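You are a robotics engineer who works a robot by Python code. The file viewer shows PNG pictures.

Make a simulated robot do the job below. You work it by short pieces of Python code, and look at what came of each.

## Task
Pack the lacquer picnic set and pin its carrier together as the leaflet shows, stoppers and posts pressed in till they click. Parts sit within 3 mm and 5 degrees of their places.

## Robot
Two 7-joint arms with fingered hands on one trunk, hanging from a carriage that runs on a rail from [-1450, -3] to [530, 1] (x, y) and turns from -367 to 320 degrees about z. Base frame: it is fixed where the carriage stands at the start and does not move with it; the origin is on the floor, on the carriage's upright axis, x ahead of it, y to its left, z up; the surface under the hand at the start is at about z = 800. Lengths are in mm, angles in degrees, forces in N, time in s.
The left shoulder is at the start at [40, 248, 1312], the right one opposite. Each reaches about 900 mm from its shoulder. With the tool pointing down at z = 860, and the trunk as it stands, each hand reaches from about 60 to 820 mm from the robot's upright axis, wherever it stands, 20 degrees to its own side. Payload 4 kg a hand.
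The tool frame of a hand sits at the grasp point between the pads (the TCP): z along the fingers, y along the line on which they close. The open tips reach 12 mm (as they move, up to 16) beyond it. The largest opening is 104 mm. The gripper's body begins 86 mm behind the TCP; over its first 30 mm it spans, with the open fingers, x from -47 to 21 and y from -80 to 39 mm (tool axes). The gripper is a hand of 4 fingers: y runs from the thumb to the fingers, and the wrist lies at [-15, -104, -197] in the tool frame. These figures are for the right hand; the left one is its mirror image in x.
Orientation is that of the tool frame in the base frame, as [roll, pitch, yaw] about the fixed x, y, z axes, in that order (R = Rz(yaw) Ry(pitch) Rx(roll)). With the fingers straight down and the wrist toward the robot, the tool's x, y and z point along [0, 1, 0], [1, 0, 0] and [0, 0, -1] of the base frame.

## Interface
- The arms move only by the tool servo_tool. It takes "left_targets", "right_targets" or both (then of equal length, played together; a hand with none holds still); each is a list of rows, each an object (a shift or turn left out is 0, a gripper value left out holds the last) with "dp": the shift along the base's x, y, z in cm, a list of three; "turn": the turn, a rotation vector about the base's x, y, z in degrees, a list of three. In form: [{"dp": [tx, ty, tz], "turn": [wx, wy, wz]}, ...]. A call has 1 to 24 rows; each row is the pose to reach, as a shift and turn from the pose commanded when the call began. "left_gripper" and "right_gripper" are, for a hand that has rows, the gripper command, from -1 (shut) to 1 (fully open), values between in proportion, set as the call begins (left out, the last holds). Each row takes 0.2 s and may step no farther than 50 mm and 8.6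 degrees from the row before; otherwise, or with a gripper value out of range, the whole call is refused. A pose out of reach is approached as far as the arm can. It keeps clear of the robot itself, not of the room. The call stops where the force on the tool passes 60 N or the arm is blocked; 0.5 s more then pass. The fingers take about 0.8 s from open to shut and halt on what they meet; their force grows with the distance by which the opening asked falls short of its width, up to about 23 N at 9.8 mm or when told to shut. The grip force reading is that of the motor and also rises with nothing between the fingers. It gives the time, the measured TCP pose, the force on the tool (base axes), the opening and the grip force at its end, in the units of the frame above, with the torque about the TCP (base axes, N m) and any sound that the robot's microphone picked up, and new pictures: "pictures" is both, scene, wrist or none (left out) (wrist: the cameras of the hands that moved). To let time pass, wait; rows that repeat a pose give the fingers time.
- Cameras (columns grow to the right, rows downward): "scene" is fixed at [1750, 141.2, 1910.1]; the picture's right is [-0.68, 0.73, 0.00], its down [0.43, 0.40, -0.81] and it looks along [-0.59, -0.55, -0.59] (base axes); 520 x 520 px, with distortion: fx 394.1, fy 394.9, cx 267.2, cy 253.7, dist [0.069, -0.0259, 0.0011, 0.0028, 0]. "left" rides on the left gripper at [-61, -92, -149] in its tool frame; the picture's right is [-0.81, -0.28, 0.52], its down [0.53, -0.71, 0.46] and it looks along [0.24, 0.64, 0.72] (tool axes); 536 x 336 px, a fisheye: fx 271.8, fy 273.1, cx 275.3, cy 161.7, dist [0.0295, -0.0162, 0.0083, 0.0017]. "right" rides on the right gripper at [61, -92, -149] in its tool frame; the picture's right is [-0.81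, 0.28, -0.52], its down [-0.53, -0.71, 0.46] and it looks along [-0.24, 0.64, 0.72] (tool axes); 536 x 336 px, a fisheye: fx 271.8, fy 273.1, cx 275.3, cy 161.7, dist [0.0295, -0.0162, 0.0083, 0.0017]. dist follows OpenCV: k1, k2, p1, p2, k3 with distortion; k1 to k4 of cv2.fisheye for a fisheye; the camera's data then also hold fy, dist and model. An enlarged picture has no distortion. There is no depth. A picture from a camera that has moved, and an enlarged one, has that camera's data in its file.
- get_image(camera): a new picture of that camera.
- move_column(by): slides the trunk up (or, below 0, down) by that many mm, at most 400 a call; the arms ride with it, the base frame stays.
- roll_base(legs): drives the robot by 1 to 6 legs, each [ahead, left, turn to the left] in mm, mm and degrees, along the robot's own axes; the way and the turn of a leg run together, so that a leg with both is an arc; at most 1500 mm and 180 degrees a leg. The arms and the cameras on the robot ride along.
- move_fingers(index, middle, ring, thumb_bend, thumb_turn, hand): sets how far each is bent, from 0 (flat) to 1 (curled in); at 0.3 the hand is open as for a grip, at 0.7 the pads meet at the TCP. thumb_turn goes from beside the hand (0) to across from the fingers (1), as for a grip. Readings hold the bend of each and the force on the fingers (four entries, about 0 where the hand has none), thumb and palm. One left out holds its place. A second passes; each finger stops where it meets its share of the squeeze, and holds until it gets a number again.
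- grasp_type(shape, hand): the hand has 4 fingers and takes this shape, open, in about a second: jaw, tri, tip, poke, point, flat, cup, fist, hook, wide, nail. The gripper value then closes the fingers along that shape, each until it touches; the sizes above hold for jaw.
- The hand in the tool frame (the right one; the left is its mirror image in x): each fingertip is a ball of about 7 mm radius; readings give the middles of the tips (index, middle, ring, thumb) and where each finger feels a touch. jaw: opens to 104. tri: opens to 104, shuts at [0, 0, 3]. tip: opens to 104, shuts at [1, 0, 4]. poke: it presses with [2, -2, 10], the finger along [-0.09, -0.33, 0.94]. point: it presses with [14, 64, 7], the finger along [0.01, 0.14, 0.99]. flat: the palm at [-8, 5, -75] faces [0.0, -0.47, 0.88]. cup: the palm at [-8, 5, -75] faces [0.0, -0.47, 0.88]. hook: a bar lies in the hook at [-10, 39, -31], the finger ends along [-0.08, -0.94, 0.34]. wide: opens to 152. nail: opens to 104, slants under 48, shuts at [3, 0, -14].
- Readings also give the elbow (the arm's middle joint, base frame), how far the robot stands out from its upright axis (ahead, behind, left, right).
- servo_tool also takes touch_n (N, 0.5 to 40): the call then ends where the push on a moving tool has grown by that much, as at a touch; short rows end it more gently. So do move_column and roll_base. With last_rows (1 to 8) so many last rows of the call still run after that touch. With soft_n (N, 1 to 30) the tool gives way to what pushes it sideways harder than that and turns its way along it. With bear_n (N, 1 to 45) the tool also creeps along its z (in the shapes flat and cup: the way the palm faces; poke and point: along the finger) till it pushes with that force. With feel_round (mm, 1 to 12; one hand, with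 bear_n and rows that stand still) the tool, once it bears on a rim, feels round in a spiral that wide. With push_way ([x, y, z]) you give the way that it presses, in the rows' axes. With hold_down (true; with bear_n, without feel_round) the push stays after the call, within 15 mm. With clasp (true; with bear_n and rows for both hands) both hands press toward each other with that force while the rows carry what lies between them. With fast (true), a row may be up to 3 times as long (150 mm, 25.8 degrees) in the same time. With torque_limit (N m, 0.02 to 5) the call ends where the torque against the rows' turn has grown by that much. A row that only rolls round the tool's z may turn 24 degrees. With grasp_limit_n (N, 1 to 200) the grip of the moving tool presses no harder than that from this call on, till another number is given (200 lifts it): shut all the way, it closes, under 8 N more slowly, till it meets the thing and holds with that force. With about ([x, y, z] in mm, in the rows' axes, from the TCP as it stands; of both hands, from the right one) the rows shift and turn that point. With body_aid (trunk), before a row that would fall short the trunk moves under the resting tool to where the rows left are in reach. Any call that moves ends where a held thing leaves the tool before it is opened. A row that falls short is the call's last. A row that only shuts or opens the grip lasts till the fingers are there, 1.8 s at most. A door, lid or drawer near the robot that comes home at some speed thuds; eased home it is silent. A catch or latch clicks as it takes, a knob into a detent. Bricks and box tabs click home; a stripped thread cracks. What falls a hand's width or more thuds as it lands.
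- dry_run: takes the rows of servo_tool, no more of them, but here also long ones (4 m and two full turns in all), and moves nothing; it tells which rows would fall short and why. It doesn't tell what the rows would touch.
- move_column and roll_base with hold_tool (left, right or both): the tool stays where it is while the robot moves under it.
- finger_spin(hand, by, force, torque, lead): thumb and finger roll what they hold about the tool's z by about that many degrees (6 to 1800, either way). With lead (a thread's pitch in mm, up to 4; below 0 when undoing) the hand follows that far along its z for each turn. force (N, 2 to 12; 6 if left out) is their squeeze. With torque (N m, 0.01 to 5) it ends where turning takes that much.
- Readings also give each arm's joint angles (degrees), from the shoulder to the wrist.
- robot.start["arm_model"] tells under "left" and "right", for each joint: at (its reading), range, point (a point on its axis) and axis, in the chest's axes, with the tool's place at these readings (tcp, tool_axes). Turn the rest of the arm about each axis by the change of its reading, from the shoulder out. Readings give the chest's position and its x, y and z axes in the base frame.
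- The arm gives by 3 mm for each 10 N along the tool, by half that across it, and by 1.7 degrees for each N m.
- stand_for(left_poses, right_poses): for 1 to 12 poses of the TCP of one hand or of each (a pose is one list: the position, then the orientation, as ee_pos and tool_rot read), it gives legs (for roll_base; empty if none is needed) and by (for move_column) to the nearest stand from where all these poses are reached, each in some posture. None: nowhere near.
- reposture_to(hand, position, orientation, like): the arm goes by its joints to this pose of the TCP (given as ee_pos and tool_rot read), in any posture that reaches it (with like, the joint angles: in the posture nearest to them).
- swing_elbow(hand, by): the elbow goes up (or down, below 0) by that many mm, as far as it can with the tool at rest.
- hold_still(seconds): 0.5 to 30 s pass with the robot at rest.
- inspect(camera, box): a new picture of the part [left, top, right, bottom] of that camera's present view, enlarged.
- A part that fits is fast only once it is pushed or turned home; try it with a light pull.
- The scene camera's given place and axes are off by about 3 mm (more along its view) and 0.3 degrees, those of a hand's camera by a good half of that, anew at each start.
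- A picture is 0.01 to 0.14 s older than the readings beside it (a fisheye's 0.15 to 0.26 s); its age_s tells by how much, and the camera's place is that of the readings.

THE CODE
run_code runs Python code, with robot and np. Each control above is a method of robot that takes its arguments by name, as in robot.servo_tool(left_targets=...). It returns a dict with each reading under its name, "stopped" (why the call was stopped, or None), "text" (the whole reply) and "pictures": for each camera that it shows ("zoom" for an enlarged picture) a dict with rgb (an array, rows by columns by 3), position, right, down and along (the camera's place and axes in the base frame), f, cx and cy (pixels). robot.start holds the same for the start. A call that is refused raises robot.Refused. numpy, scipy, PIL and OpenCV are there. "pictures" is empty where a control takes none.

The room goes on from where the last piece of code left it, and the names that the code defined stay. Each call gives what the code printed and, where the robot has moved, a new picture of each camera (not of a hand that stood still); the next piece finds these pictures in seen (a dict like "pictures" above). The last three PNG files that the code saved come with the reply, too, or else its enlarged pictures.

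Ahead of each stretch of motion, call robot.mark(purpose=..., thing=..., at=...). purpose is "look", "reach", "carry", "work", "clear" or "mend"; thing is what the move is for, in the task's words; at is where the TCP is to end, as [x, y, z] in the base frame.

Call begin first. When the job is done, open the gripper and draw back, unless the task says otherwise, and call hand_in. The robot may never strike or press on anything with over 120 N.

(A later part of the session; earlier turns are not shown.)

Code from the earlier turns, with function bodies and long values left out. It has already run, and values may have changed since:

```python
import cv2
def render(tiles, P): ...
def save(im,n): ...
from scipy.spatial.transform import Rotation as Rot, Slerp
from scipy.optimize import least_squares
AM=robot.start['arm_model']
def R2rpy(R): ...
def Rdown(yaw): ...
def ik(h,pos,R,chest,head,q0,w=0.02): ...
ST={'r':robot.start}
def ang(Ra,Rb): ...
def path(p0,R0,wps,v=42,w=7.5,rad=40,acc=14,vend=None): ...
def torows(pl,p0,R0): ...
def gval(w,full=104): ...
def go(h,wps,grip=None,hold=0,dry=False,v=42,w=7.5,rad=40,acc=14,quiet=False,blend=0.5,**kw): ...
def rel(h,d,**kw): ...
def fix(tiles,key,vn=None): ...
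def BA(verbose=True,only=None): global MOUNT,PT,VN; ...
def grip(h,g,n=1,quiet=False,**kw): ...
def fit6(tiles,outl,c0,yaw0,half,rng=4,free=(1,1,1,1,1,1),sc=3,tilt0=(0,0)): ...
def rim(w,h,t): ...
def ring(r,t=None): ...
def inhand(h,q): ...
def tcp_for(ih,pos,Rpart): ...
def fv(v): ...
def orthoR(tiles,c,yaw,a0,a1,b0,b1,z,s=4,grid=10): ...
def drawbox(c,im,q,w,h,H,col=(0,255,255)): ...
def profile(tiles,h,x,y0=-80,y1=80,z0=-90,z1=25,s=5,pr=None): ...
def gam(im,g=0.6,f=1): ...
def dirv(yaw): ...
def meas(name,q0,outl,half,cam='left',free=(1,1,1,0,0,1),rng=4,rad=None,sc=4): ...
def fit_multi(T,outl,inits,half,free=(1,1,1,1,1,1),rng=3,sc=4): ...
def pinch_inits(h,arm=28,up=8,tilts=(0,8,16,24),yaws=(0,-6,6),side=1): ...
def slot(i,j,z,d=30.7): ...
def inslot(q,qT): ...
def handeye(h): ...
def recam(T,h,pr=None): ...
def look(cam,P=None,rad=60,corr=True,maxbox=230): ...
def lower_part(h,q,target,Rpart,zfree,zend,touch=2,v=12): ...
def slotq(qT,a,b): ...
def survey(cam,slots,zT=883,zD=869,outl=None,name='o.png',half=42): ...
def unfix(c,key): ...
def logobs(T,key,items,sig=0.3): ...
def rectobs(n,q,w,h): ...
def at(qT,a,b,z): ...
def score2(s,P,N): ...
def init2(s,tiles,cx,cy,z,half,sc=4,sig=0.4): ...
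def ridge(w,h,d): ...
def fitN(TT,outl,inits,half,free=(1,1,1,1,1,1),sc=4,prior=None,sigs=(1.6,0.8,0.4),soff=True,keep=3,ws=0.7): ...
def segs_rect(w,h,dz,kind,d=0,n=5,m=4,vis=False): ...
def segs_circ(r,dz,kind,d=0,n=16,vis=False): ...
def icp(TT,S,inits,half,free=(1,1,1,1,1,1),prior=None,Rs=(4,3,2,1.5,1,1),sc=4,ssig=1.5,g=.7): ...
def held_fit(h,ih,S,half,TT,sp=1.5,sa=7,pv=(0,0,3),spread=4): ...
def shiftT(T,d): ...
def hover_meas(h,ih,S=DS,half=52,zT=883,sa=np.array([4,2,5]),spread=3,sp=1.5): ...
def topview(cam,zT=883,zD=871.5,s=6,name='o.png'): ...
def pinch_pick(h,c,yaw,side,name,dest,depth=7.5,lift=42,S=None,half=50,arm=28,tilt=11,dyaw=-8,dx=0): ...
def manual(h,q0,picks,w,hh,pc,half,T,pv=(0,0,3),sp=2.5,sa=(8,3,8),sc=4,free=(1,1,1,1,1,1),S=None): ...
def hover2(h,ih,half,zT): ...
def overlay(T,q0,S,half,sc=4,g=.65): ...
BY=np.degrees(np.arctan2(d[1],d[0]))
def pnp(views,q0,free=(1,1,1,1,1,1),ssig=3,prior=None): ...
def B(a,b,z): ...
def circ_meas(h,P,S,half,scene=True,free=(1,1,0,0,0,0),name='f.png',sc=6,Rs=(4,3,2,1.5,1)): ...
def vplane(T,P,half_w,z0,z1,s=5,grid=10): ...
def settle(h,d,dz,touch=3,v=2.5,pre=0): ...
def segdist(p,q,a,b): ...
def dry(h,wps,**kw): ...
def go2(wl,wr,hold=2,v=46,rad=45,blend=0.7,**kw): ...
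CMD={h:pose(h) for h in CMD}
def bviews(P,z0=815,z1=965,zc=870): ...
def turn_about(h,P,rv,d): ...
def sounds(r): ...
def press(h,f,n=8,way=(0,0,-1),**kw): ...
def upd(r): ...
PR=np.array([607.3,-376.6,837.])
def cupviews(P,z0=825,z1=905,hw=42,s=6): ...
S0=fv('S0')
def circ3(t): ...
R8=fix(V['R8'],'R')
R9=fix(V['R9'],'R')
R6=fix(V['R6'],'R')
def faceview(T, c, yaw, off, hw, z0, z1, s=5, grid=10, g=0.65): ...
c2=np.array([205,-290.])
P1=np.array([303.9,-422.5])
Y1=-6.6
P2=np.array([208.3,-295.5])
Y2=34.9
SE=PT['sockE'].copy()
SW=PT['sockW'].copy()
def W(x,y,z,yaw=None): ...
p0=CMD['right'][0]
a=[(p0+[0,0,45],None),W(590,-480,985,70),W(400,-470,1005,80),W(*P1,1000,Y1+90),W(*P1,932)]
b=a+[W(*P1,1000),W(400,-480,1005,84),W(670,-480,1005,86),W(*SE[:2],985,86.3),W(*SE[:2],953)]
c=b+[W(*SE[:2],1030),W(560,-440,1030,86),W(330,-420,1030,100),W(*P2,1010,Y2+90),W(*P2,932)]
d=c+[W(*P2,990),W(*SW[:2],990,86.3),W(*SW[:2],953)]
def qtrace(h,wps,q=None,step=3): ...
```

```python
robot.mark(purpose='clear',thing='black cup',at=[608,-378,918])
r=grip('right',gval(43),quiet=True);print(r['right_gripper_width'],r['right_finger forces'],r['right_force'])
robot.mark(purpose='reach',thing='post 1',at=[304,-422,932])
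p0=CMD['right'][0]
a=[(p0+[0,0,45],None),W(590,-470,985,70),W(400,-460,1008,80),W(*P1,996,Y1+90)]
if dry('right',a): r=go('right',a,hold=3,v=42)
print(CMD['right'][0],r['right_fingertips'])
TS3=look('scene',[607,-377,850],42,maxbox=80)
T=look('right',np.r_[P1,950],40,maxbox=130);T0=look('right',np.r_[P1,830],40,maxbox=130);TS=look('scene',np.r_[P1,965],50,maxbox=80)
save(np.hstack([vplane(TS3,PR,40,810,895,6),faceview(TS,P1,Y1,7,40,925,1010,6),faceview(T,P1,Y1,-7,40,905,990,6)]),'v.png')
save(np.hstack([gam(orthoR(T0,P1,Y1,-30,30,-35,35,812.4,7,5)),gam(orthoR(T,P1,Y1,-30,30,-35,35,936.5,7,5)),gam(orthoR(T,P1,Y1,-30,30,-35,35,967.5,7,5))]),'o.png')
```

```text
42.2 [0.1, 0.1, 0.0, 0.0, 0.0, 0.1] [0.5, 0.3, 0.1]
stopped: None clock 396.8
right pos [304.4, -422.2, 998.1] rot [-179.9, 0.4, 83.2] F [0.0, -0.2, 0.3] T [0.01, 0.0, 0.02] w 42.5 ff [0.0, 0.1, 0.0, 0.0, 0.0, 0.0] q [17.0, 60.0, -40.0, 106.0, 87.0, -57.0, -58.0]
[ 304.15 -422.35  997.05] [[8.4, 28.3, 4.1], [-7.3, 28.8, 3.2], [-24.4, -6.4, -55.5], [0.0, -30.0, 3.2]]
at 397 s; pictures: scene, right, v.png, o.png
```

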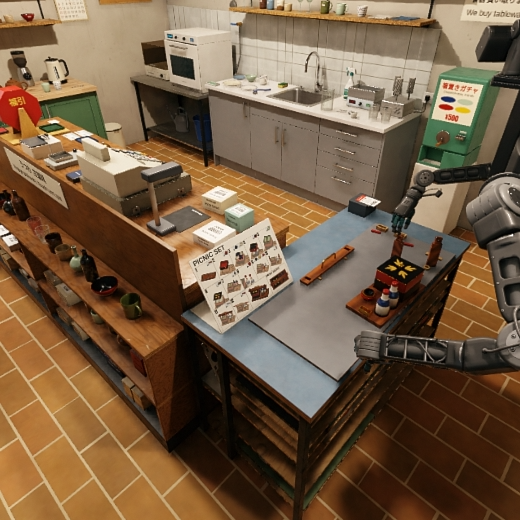

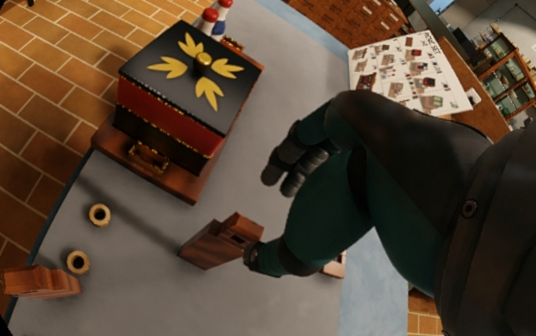

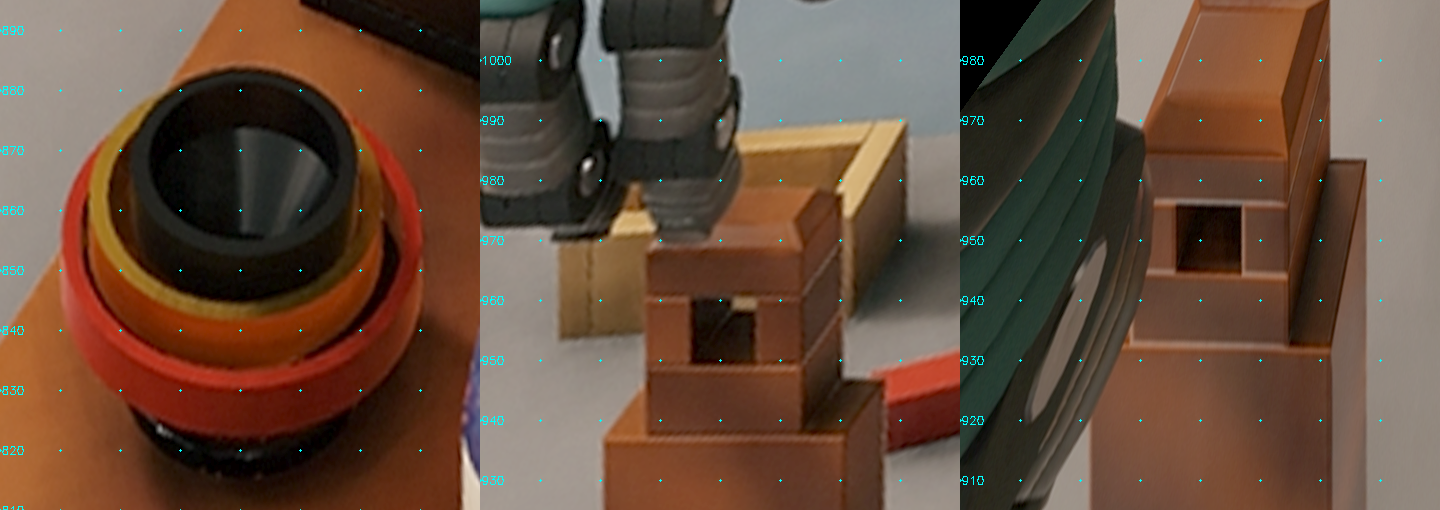

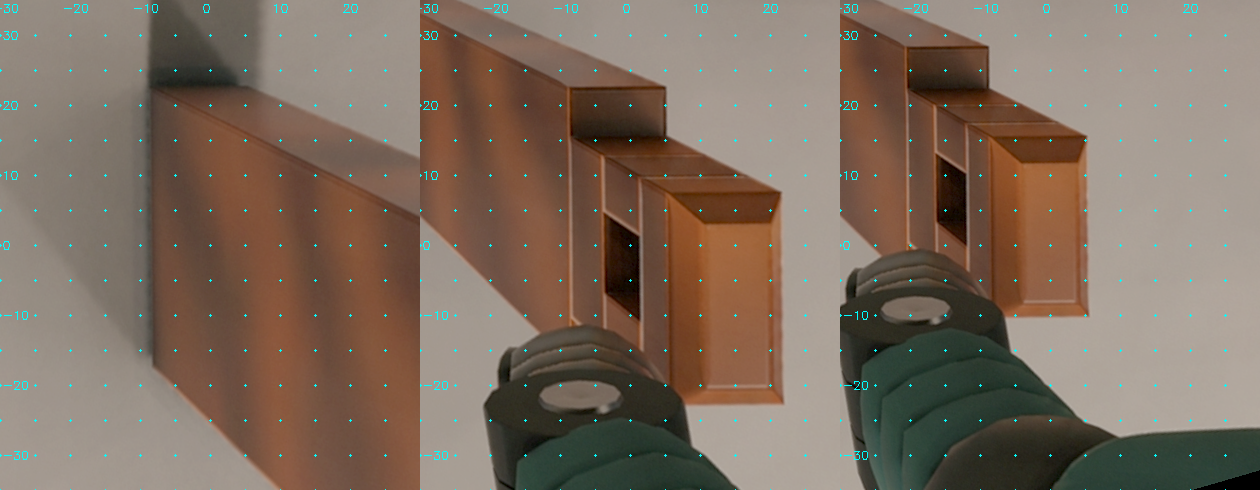

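```python
av=dirv(Y1)[:2] if len(dirv(Y1))>2 else dirv(Y1);bv=np.array([-av[1],av[0]]);print(av)
G=P1+av*(-0.9)+bv*2.5
r=go('right',[W(*G,975,Y1+90),W(*G,931)],v=18,acc=8,rad=8,hold=2);print(CMD['right'][0],r['right_fingertips'])
def postviews(Pc,yaw,zb,name='o.png'):
    T=look('right',np.r_[Pc,zb+135],40,maxbox=130);T0=look('right',np.r_[Pc,zb+10],40,maxbox=130)
    save(np.hstack([gam(orthoR(T0,Pc,yaw,-25,25,-35,35,zb,8,5)),gam(orthoR(T,Pc,yaw,-25,25,-35,35,zb+124.1,8,5)),gam(orthoR(T,Pc,yaw,-25,25,-35,35,zb+155.1,8,5))]),name);return T,T0
T,T0=postviews(CMD['right'][0][:2],Y1,812.4)
TS=look('scene',np.r_[P1,945],50,maxbox=80);save(faceview(TS,P1,Y1,7,40,895,985,6),'v.png')
```

```text
[ 0.99337277 -0.11493715]
stopped: None clock 398.5
right pos [300.5, -420.0, 932.6] rot [-179.9, -0.1, 83.5] F [0.2, 0.5, 0.5] T [-0.01, 0.03, -0.04] w 42.5 ff [0.1, 0.1, 0.0, 0.1, 0.1, 0.0] q [15.0, 54.0, -43.0, 98.0, 86.0, -54.0, -66.0]
[ 301.89665369 -419.95656233  931.8       ] [[8.4, 28.3, 4.1], [-7.3, 28.8, 3.2], [-24.4, -6.4, -55.5], [0.0, -30.0, 3.2]]
at 399 s; pictures: scene, right, o.png, v.png
```

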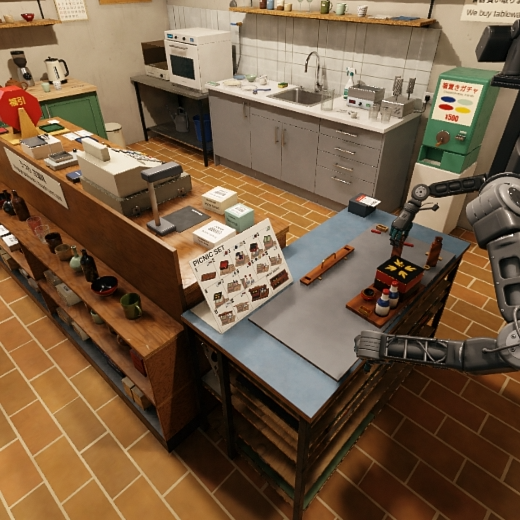

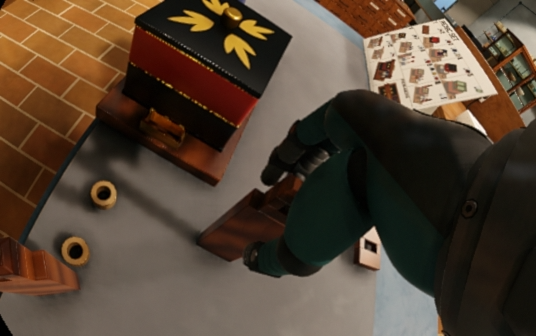

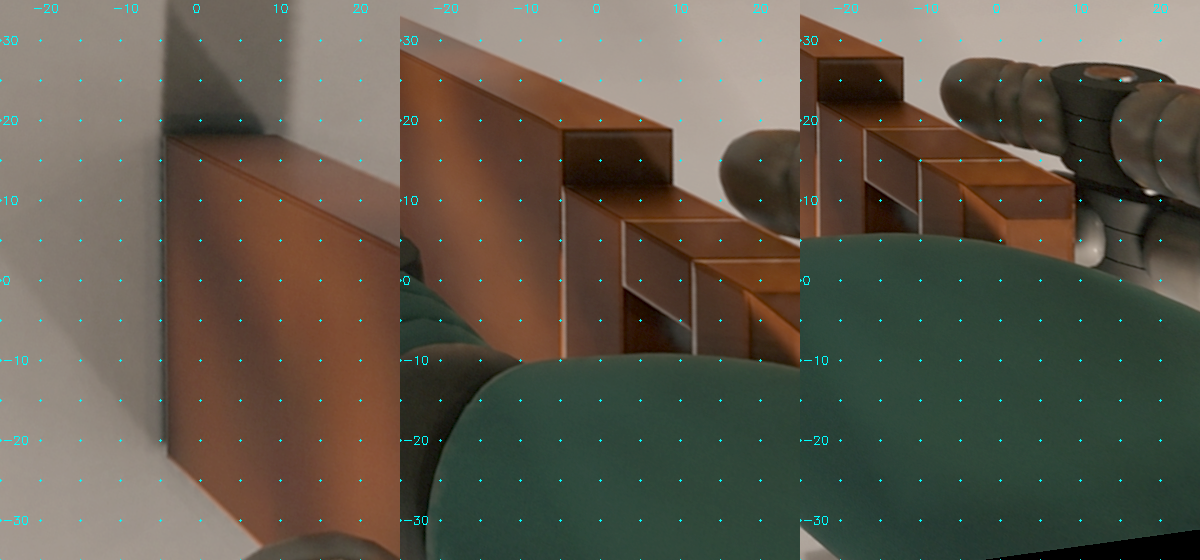

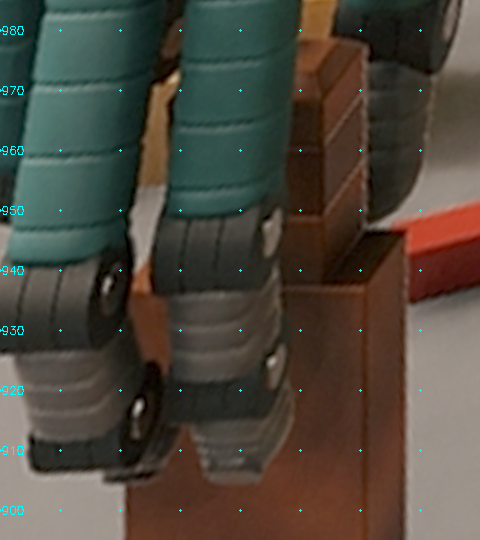

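```python
d=av*2.8+bv*(-1.0)
r=rel('right',np.r_[d,-0.5],v=2,acc=2,grip=gval(26),hold=1,blend=0.5);print(r['right_fingertips'])
T,T0=postviews(CMD['right'][0][:2],Y1,812.4);print(CMD['right'][0])
```

```text
stopped: None clock 399.6
right pos [303.4, -420.5, 931.1] rot [-179.8, -0.1, 83.5] F [0.3, 0.3, 0.4] T [0.03, 0.0, 0.02] w 27.4 ff [0.1, 0.1, 0.0, 0.1, 0.0, 0.0] q [15.0, 54.0, -43.0, 97.0, 85.0, -54.0, -65.0]
[[9.3, 19.3, 4.1], [-8.7, 20.2, 4.0], [-24.4, -6.4, -55.5], [-0.5, -20.8, 3.0]]
[ 303.98158014 -420.88587956  931.2       ]
at 400 s; pictures: scene, right, o.png
```

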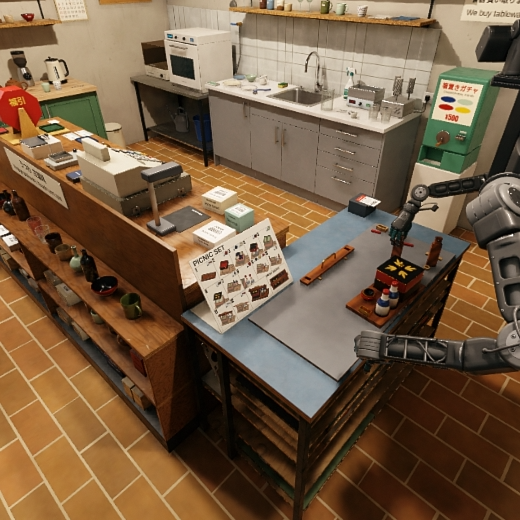

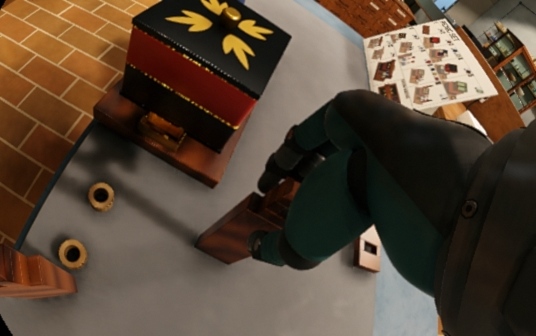

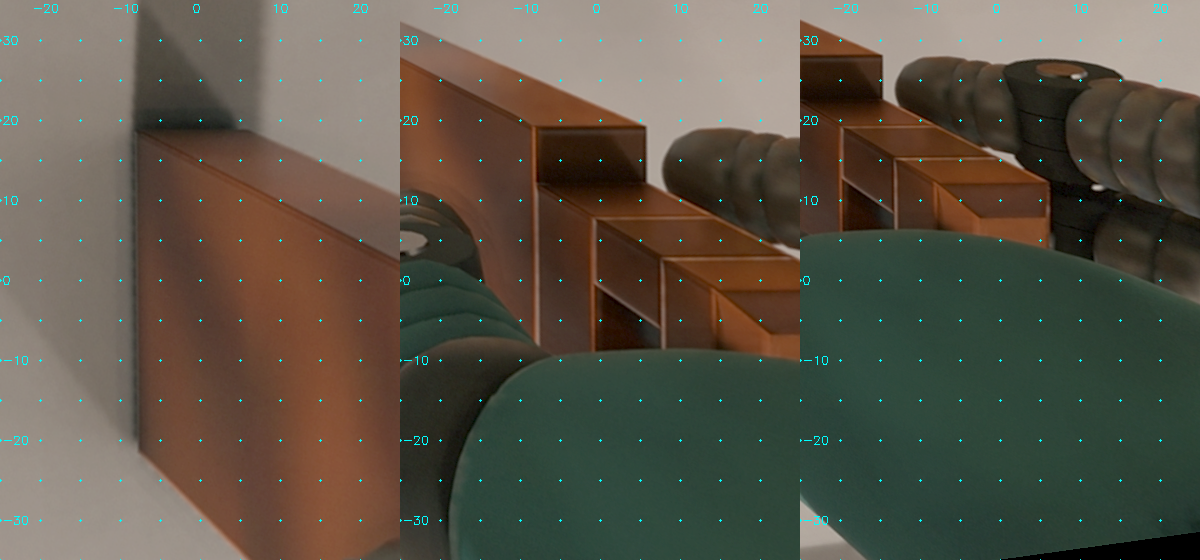

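```python
r=grip('right',-1,grasp_limit_n=22,quiet=True)
r=grip('right',-1,n=3)
T,T0=postviews(CMD['right'][0][:2],Y1,812.4);print(CMD['right'][0])
```

```text
stopped: None clock 401.8
right pos [303.4, -420.4, 931.0] rot [-179.8, -0.1, 83.5] F [0.0, 0.9, 0.1] T [-0.03, -0.01, 0.0] w 8.2 ff [11.1, 9.7, 0.0, 0.0, 20.8, 0.0] q [15.0, 54.0, -43.0, 97.0, 85.0, -54.0, -65.0]
right_touch [[7.7, 5.7, 3.8], [-9.1, 6.0, 3.3], None, [-0.1, -8.6, 3.2]]
 tips [[7.9, 10.3, 4.3], [-9.0, 9.4, 3.9], [-25.4, -5.3, -65.7], [-0.3, -12.9, 1.5]] gf 21.9
[ 303.98158014 -420.88587956  931.2       ]
at 402 s; pictures: scene, right, o.png
```

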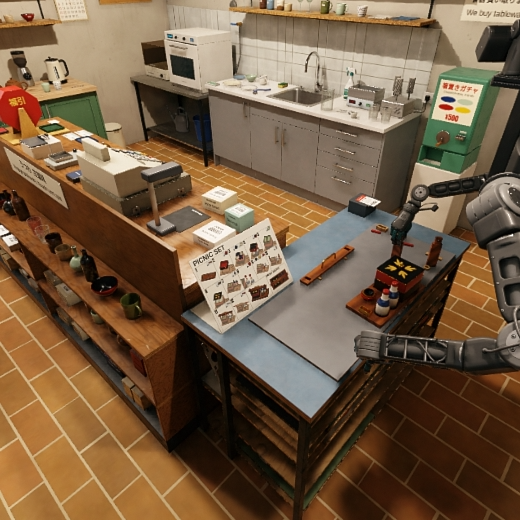

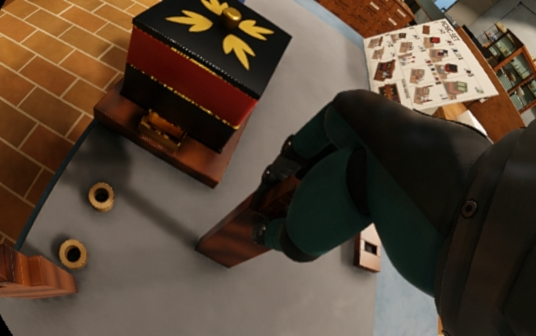

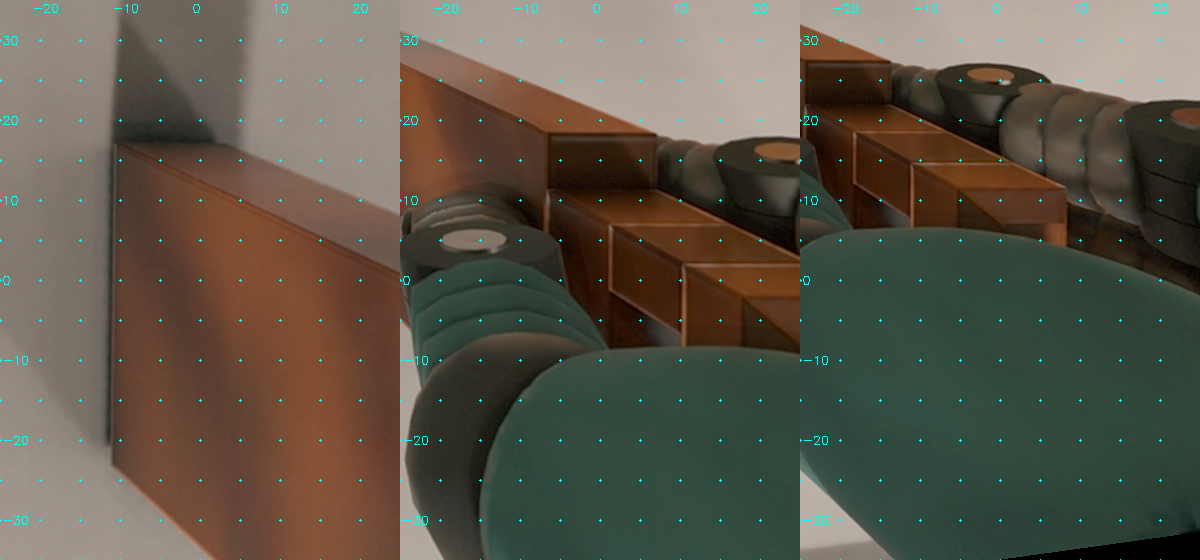

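```python
robot.mark(purpose='carry',thing='post 1',at=[687,-342,951])
def Rt(yaw,rx=0,ry=0,base=BY):
    a=dirv(base)[:2];v=np.r_[a,0]*rx+np.array([-a[1],a[0],0])*ry
    return Rot.from_rotvec(np.radians(v)).as_matrix()@Rdown(yaw)
RE=Rt(86.5,0.5,-2.0)
p0=CMD['right'][0]
wps=[(p0+[0,0,55],None),W(400,-480,1000,84),(np.array([680,-475,1000.]),RE),(np.array([SE[0],SE[1],980.]),RE)]
if dry('right',wps): r=go('right',wps,hold=3,v=36,acc=10)
T=look('right',np.r_[SE[:2],855],36,maxbox=110);TS=look('scene',np.r_[SE[:2],860],40,maxbox=70)
save(np.hstack([gam(orthoR(T,SE,BY,-25,25,-35,35,848,8,5)),gam(orthoR(T,SE,BY,-25,25,-35,35,861,8,5)),faceview(TS,SE,BY,7,35,820,890,8,5)]),'o.png')
```

```text
stopped: None clock 406.3
right pos [685.6, -342.4, 980.1] rot [178.0, -0.4, 86.5] F [0.0, 0.1, -0.8] T [-0.02, -0.02, -0.01] w 8.2 ff [10.5, 10.0, 0.0, 0.0, 20.6, 0.0] q [28.0, 12.0, -67.0, 96.0, 44.0, -60.0, -20.0]
right_touch [[8.4, 6.1, 4.2], [-8.5, 6.5, 3.9], None, [-0.6, -8.6, 3.3]]
at 406 s; pictures: scene, right, o.png
```

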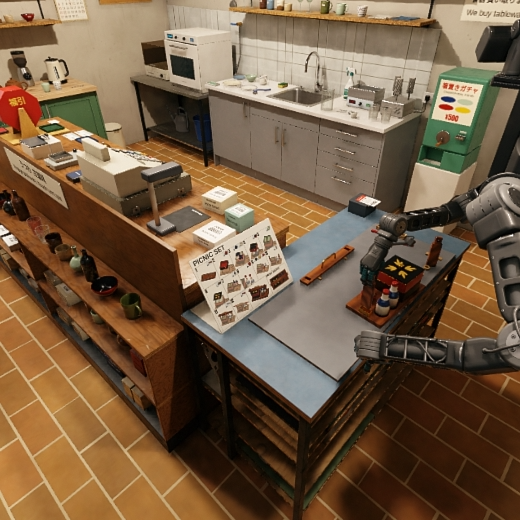

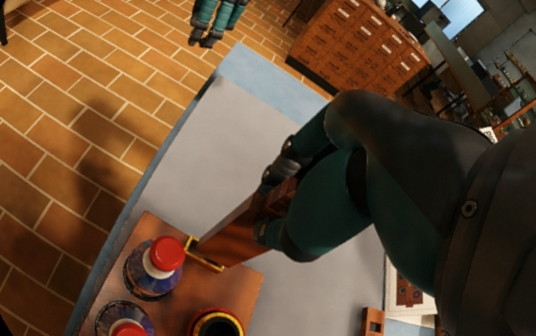

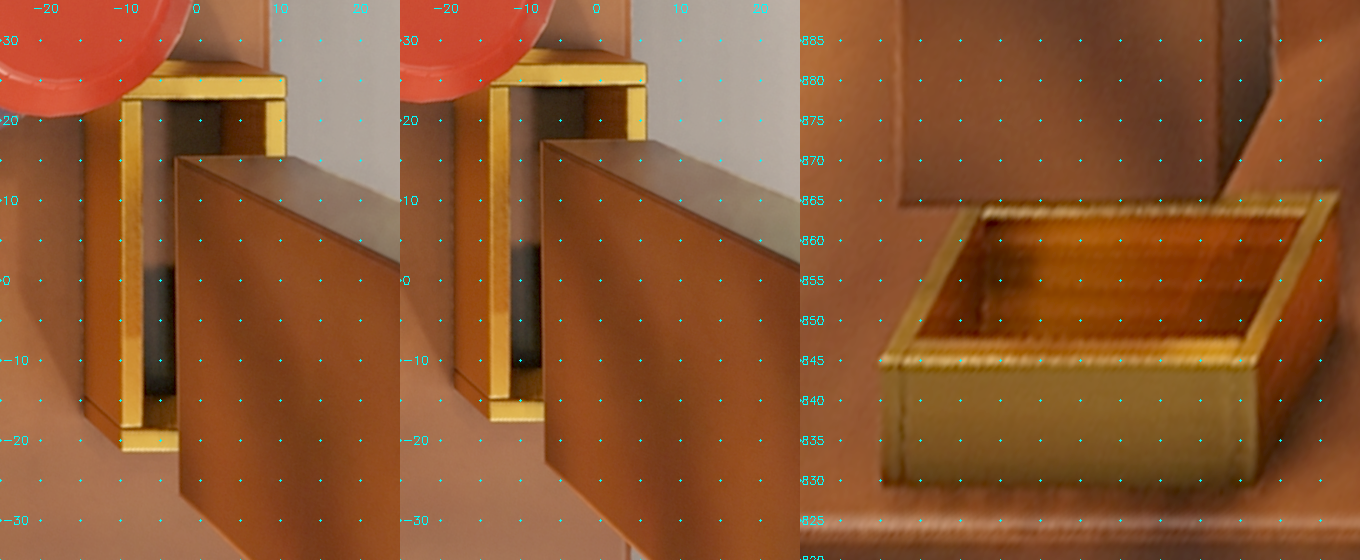

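```python
def boxedges(x0,x1,y0,y1,z0,z1,which='bvt',m=1.5,w=1):
    E=[];X=(x0,x1);Y=(y0,y1)
    for zi,z,key in ((-1,z0,'b'),(1,z1,'t')):
        if key not in which: continue
        for i,x in enumerate(X): E.append(dict(A=np.array([x,y0+m,z]),B=np.array([x,y1-m,z]),N=[np.array([2*i-1,0,0.]),np.array([0,0,zi*1.])],w=w))
        for i,y in enumerate(Y): E.append(dict(A=np.array([x0+m,y,z]),B=np.array([x1-m,y,z]),N=[np.array([0,2*i-1,0.]),np.array([0,0,zi*1.])],w=w))
    if 'v' in which:
        for i,x in enumerate(X):
            for j,y in enumerate(Y): E.append(dict(A=np.array([x,y,z0+m]),B=np.array([x,y,z1-m]),N=[np.array([2*i-1,0,0.]),np.array([0,2*j-1,0.])],w=w))
    return E
def chop(E,L=9):
    out=[]
    for e in E:
        n=max(1,int(round(np.linalg.norm(e['B']-e['A'])/L)))
        for k in range(n): out.append({**e,'A':e['A']+(e['B']-e['A'])*k/n,'B':e['A']+(e['B']-e['A'])*(k+1)/n})
    return out
def qM(q): return Rot.from_euler('z',q[5],degrees=True).as_matrix()@Rot.from_euler('xy',q[3:5],degrees=True).as_matrix()
def efit(TT,E,q0,free=(1,1,1,1,1,1),Rs=(3,2,1.2,.8),shift=None,prior=(8,8,8,5,5,5),thr=5,draw=True,name=None,sc=5,hide=None):
    """q=(x,y,z,rx,ry,yaw), tilts about the part's own axes. shift: per-view offset added to the model"""
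    q0=np.array(q0,float);q=q0.copy();free=np.array(free,bool);shift=shift or [np.zeros(3)]*len(TT)
    for R in Rs:
        M=qM(q);ob=[]
        for vi,T in enumerate(TT):
            C=T[0]['position'];sce=C[2]>1800;ts=np.arange(-R,R+.01,.1);es=[];PP=[]
            for e in E:
                A=M@e['A']+q[:3]+shift[vi];Bq=M@e['B']+q[:3]+shift[vi];mid=(A+Bq)/2;d=C-mid;d/=np.linalg.norm(d)
                if e['N'] and max((M@n)@d for n in e['N'])<0.03: continue
                if hide and hide(vi,mid,C): continue
                t=(Bq-A)/np.linalg.norm(Bq-A);m=np.cross(t,d);s=np.linalg.norm(m)
                if s<.15: continue
                m/=s;h=.7 if sce else .3
                L=A+(Bq-A)*np.linspace(0,1,8)[:,None]
                PP.append(np.stack([L[None]+(ts+h)[:,None,None]*m,L[None]+(ts-h)[:,None,None]*m]));es.append((e,mid,m,s))
            if not PP: continue
            PP=np.array(PP);n=len(es);I=render(T,PP.reshape(-1,8,3)).astype(float).reshape(n,2,len(ts),8,3)
            ok=I.sum(-1).min((1,2,3))>0;I=255*(I/255)**.6;I=I.mean(3);g=np.linalg.norm(I[:,0]-I[:,1],axis=-1)
            for k,(e,mid,m,s) in enumerate(es):
                if not ok[k]: continue
                gg=np.convolve(g[k],[.25,.5,.25],'same')*(1-.35*(ts/R)**2);j=int(np.argmax(gg))
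                if j<=1 or j>=len(ts)-2 or g[k][j]<thr: continue
                ob.append((vi,(e['A']+e['B'])/2,m,mid+m*ts[j],min(1,g[k][j]/25)**.5*(.7 if sce else 1)*e['w']*min(1,s*1.5)))
        if len(ob)<3: print('few');break
        LP=np.array([o[1] for o in ob]);Mm=np.array([o[2] for o in ob]);Q=np.array([o[3]-shift[o[0]] for o in ob]);w=np.array([o[4] for o in ob])
        def un(p): qq=q.copy();qq[free]=p;return qq
        def dist(p): qq=un(p);return np.sum((LP@qM(qq).T+qq[:3]-Q)*Mm,1)
        p=q[free]
        for it in range(4):
            ww=w/np.sqrt(1+(dist(p)/(max(.25,R/4)*(2 if it==0 else 1)))**2)
            s=least_squares(lambda p:np.r_[dist(p)*ww/.25,((un(p)-q0)/np.array(prior))[free]],p,max_nfev=8);p=s.x
        q=un(p);dd=dist(p)
    sd=np.zeros(6);sd[free]=np.sqrt(np.diag(np.linalg.pinv(s.jac.T@s.jac)))
    if name:
        M=qM(q);ims=[];pts=np.array([M@e[k]+q[:3] for e in E for k in 'AB']);c=(pts.min(0)+pts.max(0))/2
        for vi,T in enumerate(TT):
            C=T[0]['position'];d=c-C;D=np.linalg.norm(d);d/=D;rt=np.cross(d,[0,0,1.]);rt/=np.linalg.norm(rt);dn=np.cross(d,rt)
            def uv(P): V_=P-C;return np.stack([V_@rt,V_@dn],-1)/(V_@d)[...,None]*D
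            U=uv(pts+shift[vi]);lo=U.min(0)-6;hi=U.max(0)+6;s_=min(sc,900/(hi-lo).max())
            A_,B_=np.meshgrid(np.arange(lo[0],hi[0],1/s_),np.arange(lo[1],hi[1],1/s_));im=gam(render(T,C+D*d+A_[...,None]*rt+B_[...,None]*dn),.6).copy()
            for e in E:
                A=M@e['A']+q[:3]+shift[vi];Bq=M@e['B']+q[:3]+shift[vi];dv=C-A;dv/=np.linalg.norm(dv)
                if e['N'] and max((M@n)@dv for n in e['N'])<0.03: continue
                for u,v in (uv(A+(Bq-A)*np.array([.1,.9])[:,None])-lo)*s_: cv2.circle(im,(int(round(u)),int(round(v))),1,(0,255,255),-1)
            for o,x in zip(ob,dd):
                if o[0]==vi and abs(x)<.45: u,v=(uv(o[3])-lo)*s_;cv2.circle(im,(int(round(u)),int(round(v))),3,(255,0,255),1)
            ims.append(im)
        H=max(i.shape[0] for i in ims);save(np.hstack([np.pad(i,((0,H-i.shape[0]),(0,4),(0,0))) for i in ims]),name)
    return q,np.round(sd,2),int(np.sum(np.abs(dd)<.45)),len(dd)
POST=chop(boxedges(-7,7,-20,20,0,124.3,'bvt'))+chop(boxedges(-7,7,-12.8,12.8,124.3,155.3,'v'))
SOCK=chop(boxedges(-10.3,10.3,-23.4,23.4,-15,0,'t'),7)+[{**e,'N':[]} for e in chop(boxedges(-7.65,7.65,-20.6,20.6,-15,0,'t'),7)]
def postlook():
    p=CMD['right'][0]
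    T=look('right',p-[0,0,115],36,maxbox=110)+look('right',p-[0,0,50],40,maxbox=130)+look('right',p+[0,0,10],35,maxbox=130)
    TS=look('scene',p-[0,0,115],42,maxbox=70)+look('scene',p-[0,0,50],42,maxbox=70)+look('scene',p+[0,0,5],42,maxbox=70)
    return T,TS
T,TS=postlook()
qs,sd,n,N=efit([T],SOCK,np.r_[SE+[.6,2,0],0,0,BY],free=(1,1,0,0,0,1),Rs=(1.2,.8,.6));print('sock hand',np.round(qs,2),sd,n,N);shH=qs[:3]-SE
qs2,sd,n,N=efit([TS],SOCK,np.r_[SE,0,0,BY],free=(1,1,0,0,0,1),Rs=(1.2,.8,.6),name='s.png',sc=10);print('sock scene',np.round(qs2,2),sd,n,N);shS=qs2[:3]-SE
q,sd,n,N=efit([T,TS],POST,np.r_[SE+[-1.6,-4.1,14.5],-1.3,0,BY],shift=[shH,shS],Rs=(2,1.5,1,.7),name='f.png',sc=7);print(np.round(q-np.r_[SE,0,0,BY],2),sd,n,N)
```

```text
sock hand [ 687.34 -339.53  848.01    0.      0.     -3.45] [0.07 0.1  0.   0.   0.   0.33] 23 23
sock scene [ 687.37 -341.63  848.01    0.      0.     -3.26] [0.13 0.13 0.   0.   0.   0.61] 31 32
[-1.49 -3.92 14.46 -0.16 -0.56  0.72] [0.11 0.1  0.17 0.07 0.08 0.27] 92 111
at 406 s; pictures: s.png, f.png
```

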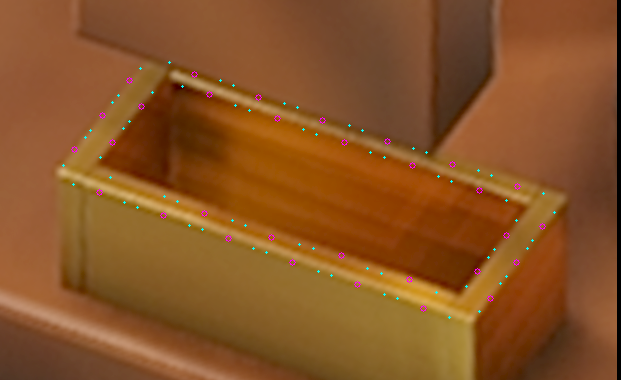

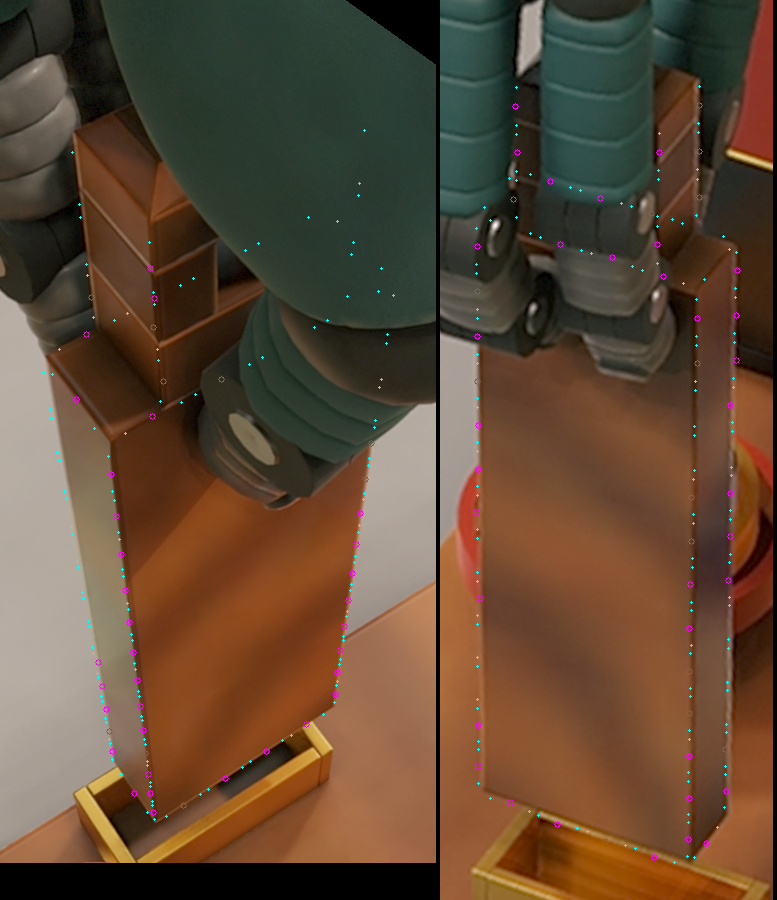

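```python
def postfit(Sk,q0,scene=True,name='f.png'):
    T,TS=postlook()
    qs,sd,n,N=efit([T],SOCK,np.r_[Sk+SH[0],0,0,BY],free=(1,1,0,0,0,0),Rs=(2,1.2,.8,.6));SH[0]=qs[:3]-Sk;print('sock hand',np.round(SH[0],2),sd[:2],n,N)
    TT=[T,TS] if scene else [T]
    q,sd,n,N=efit(TT,POST,q0,shift=SH[:len(TT)],Rs=(2.5,1.8,1.2,.7),name=name,sc=7);print('post rel',np.round(q-np.r_[Sk,0,0,BY],2),sd,n,N)
    z=Sk[2];c=Sk+SH[0]
    ims=[gam(orthoR(T,c,BY,-18,18,-28,28,z,11,5))]
    if scene: ims.append(faceview(TS,Sk+SH[1],BY,7,34,z-22,z+34,11,5))
    save(np.hstack(ims),'o.png');return q
SH=[shH,shS]
POST=chop(boxedges(-6.9,6.9,-19.85,19.85,0,124.3,'bv'))+chop(boxedges(-6.9,6.9,-12.8,12.8,124.3,155.3,'v'))
pt,Rr=turn_about('right',q[:3]+shH,[0.1,0.45,-0.4],[1.5,3.9,-11])
r=go('right',[(pt,Rr)],v=5,acc=4,hold=2,blend=0.3)
q=postfit(SE,np.r_[SE+[0,0,3.5],0,0,BY])
```

```text
stopped: None clock 407.4
right pos [688.6, -339.3, 968.1] rot [178.3, -0.8, 86.0] F [0.7, 0.3, -0.8] T [0.04, -0.01, -0.04] w 8.2 ff [10.5, 9.9, 0.1, 0.1, 20.5, 0.1] q [28.0, 11.0, -67.0, 95.0, 42.0, -59.0, -19.0]
right_touch [[7.6, 5.6, 3.5], [-8.9, 5.7, 3.1], None, [-0.9, -7.8, 3.3]]
sock hand [-0.87  2.69  0.  ] [0.08 0.13] 21 21
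post rel [-0.98  0.39  0.69  0.48  0.93 -0.39] [0.12 0.12 0.25 0.07 0.09 0.3 ] 78 90
at 407 s; pictures: scene, right, f.png, o.png
```

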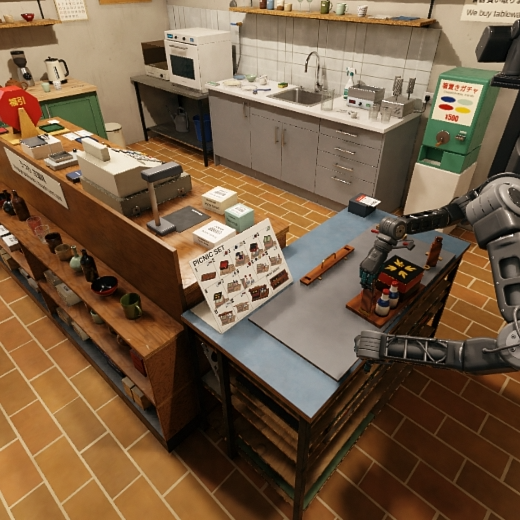

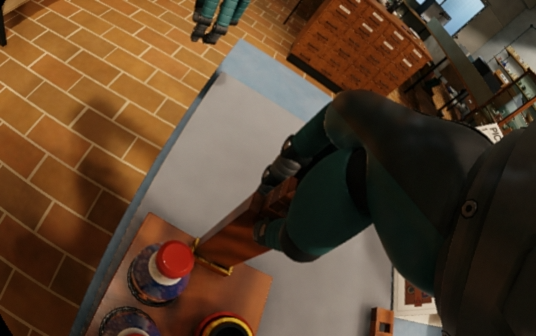

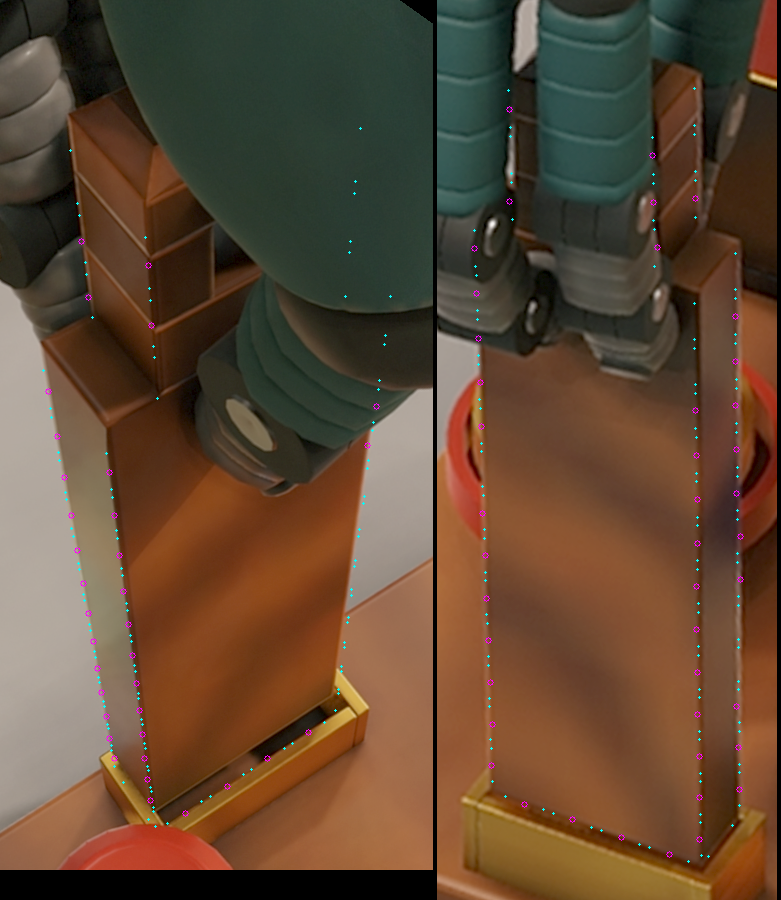

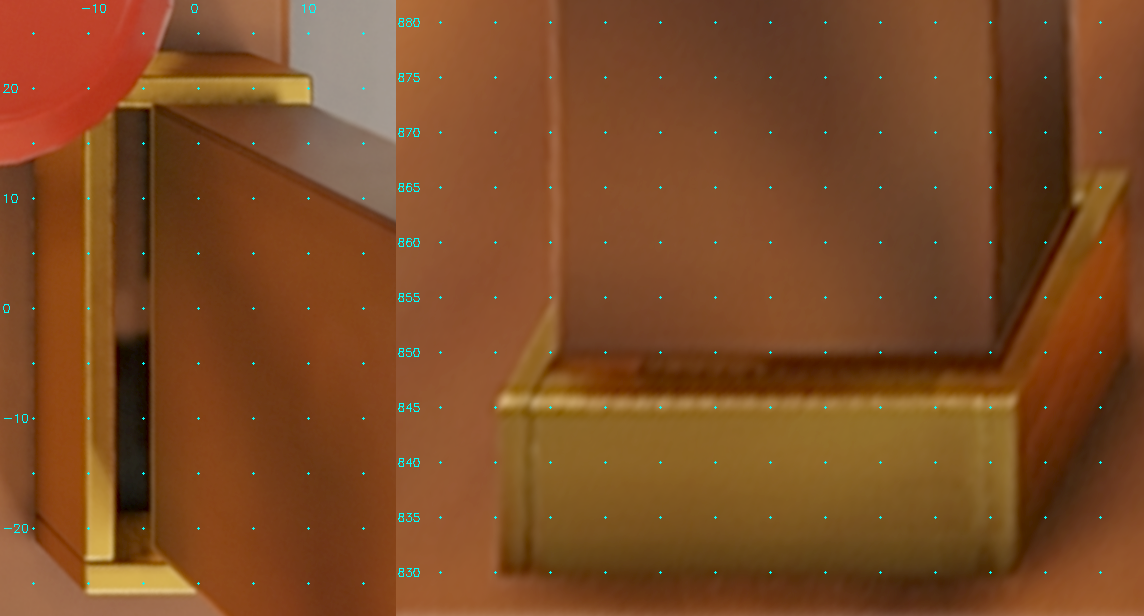

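```python
def sockview(Sk,scene=True,z=None):
    T=look('right',Sk+[0,0,3],34,maxbox=110)
    best=None
    for dx in (-2,0,2):
        for dy in (-2,0,2):
            qs,sd,n,N=efit([T],SOCK,np.r_[Sk+[dx,dy+.5,0],0,0,BY+.2],free=(1,1,0,0,0,0),Rs=(1.2,.8,.6))
            if best is None or n>best[0]: best=(n,qs,N)
    SH[0]=best[1][:3]-Sk;print('sock hand',np.round(SH[0],2),best[0],best[2],'cam',np.round(T[0]['position']-Sk))
    ims=[gam(orthoR(T,Sk+SH[0],BY+.2,-18,18,-28,28,Sk[2],12,5))]
    if scene: TS=look('scene',Sk+[0,0,3],36,maxbox=70);ims.append(faceview(TS,Sk+SH[1],BY+.2,7,32,Sk[2]-22,Sk[2]+34,12,5))
    save(np.hstack(ims),'o.png');return T
r=rel('right',[-1.8,-1.5,-2.0],v=1.5,acc=1.5,hold=2,blend=0.3)
T=sockview(SE)
```

```text
stopped: None clock 408.5
right pos [688.0, -339.8, 968.1] rot [178.3, -0.8, 85.9] F [0.3, -0.4, 0.0] T [0.02, -0.01, -0.01] w 8.2 ff [10.5, 10.0, 0.1, 0.0, 20.6, 0.0] q [28.0, 11.0, -67.0, 95.0, 43.0, -59.0, -19.0]
right_touch [[7.6, 5.6, 4.1], [-8.8, 6.1, 2.9], None, [-0.8, -8.1, 2.9]]
sock hand [-1.56 -1.76  0.  ] 21 21 cam [-88.  67. 265.]
at 409 s; pictures: scene, o.png
```

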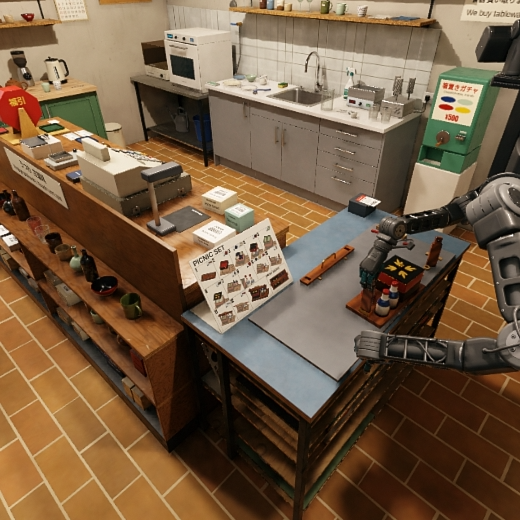

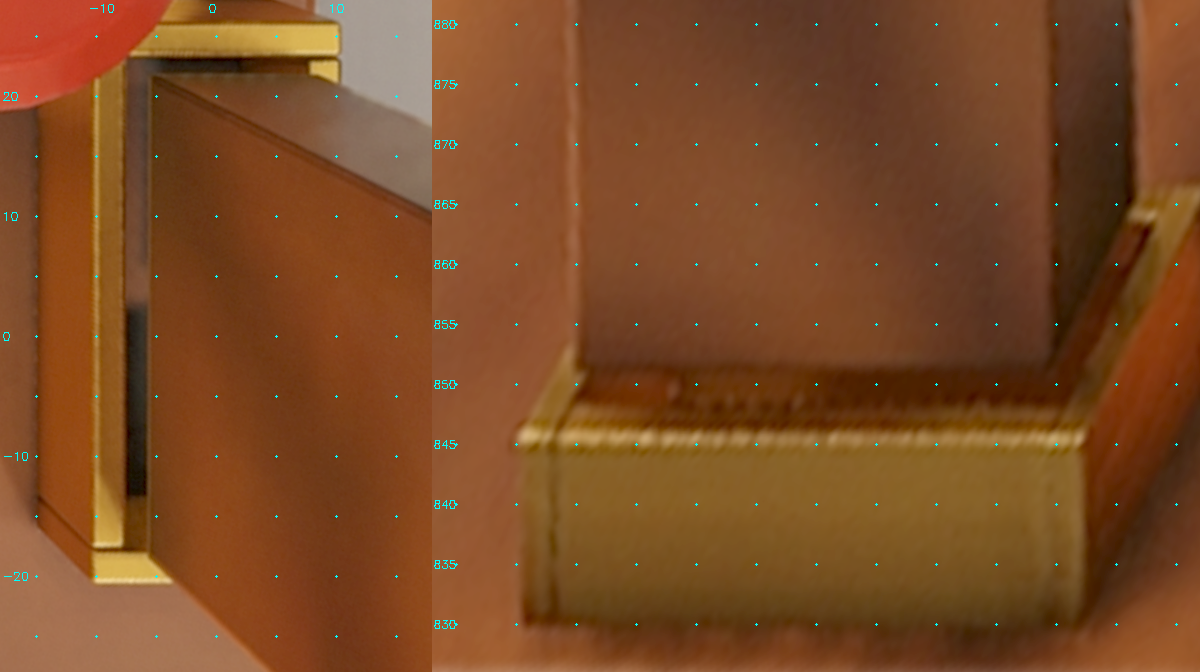

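```python
r=rel('right',[0,0,-18],v=2,acc=2,touch_n=2.5)
T=sockview(SE)
```

```text
HEARD snap
!! short by [0.4 1.4 2.3] 0.1
stopped: stopped in row 10 (right hand): the force on the tool changed by as much as was asked; the commanded pose now lies on the row's line, as far along as the tool got clock 411.0
right pos [687.6, -338.6, 951.5] rot [178.4, -0.8, 86.0] F [0.1, 1.7, -1.5] T [-0.02, 0.01, -0.01] w 8.2 ff [10.9, 10.0, 0.0, 0.0, 20.8, 0.0] q [27.0, 11.0, -68.0, 92.0, 43.0, -57.0, -21.0]
right_touch [[7.5, 5.8, 3.9], [-9.1, 5.7, 3.9], None, [-0.9, -7.2, 2.9]]
sock hand [-0.02  0.75  0.  ] 20 20 cam [-88.  68. 249.]
at 411 s; pictures: scene, right, o.png
```

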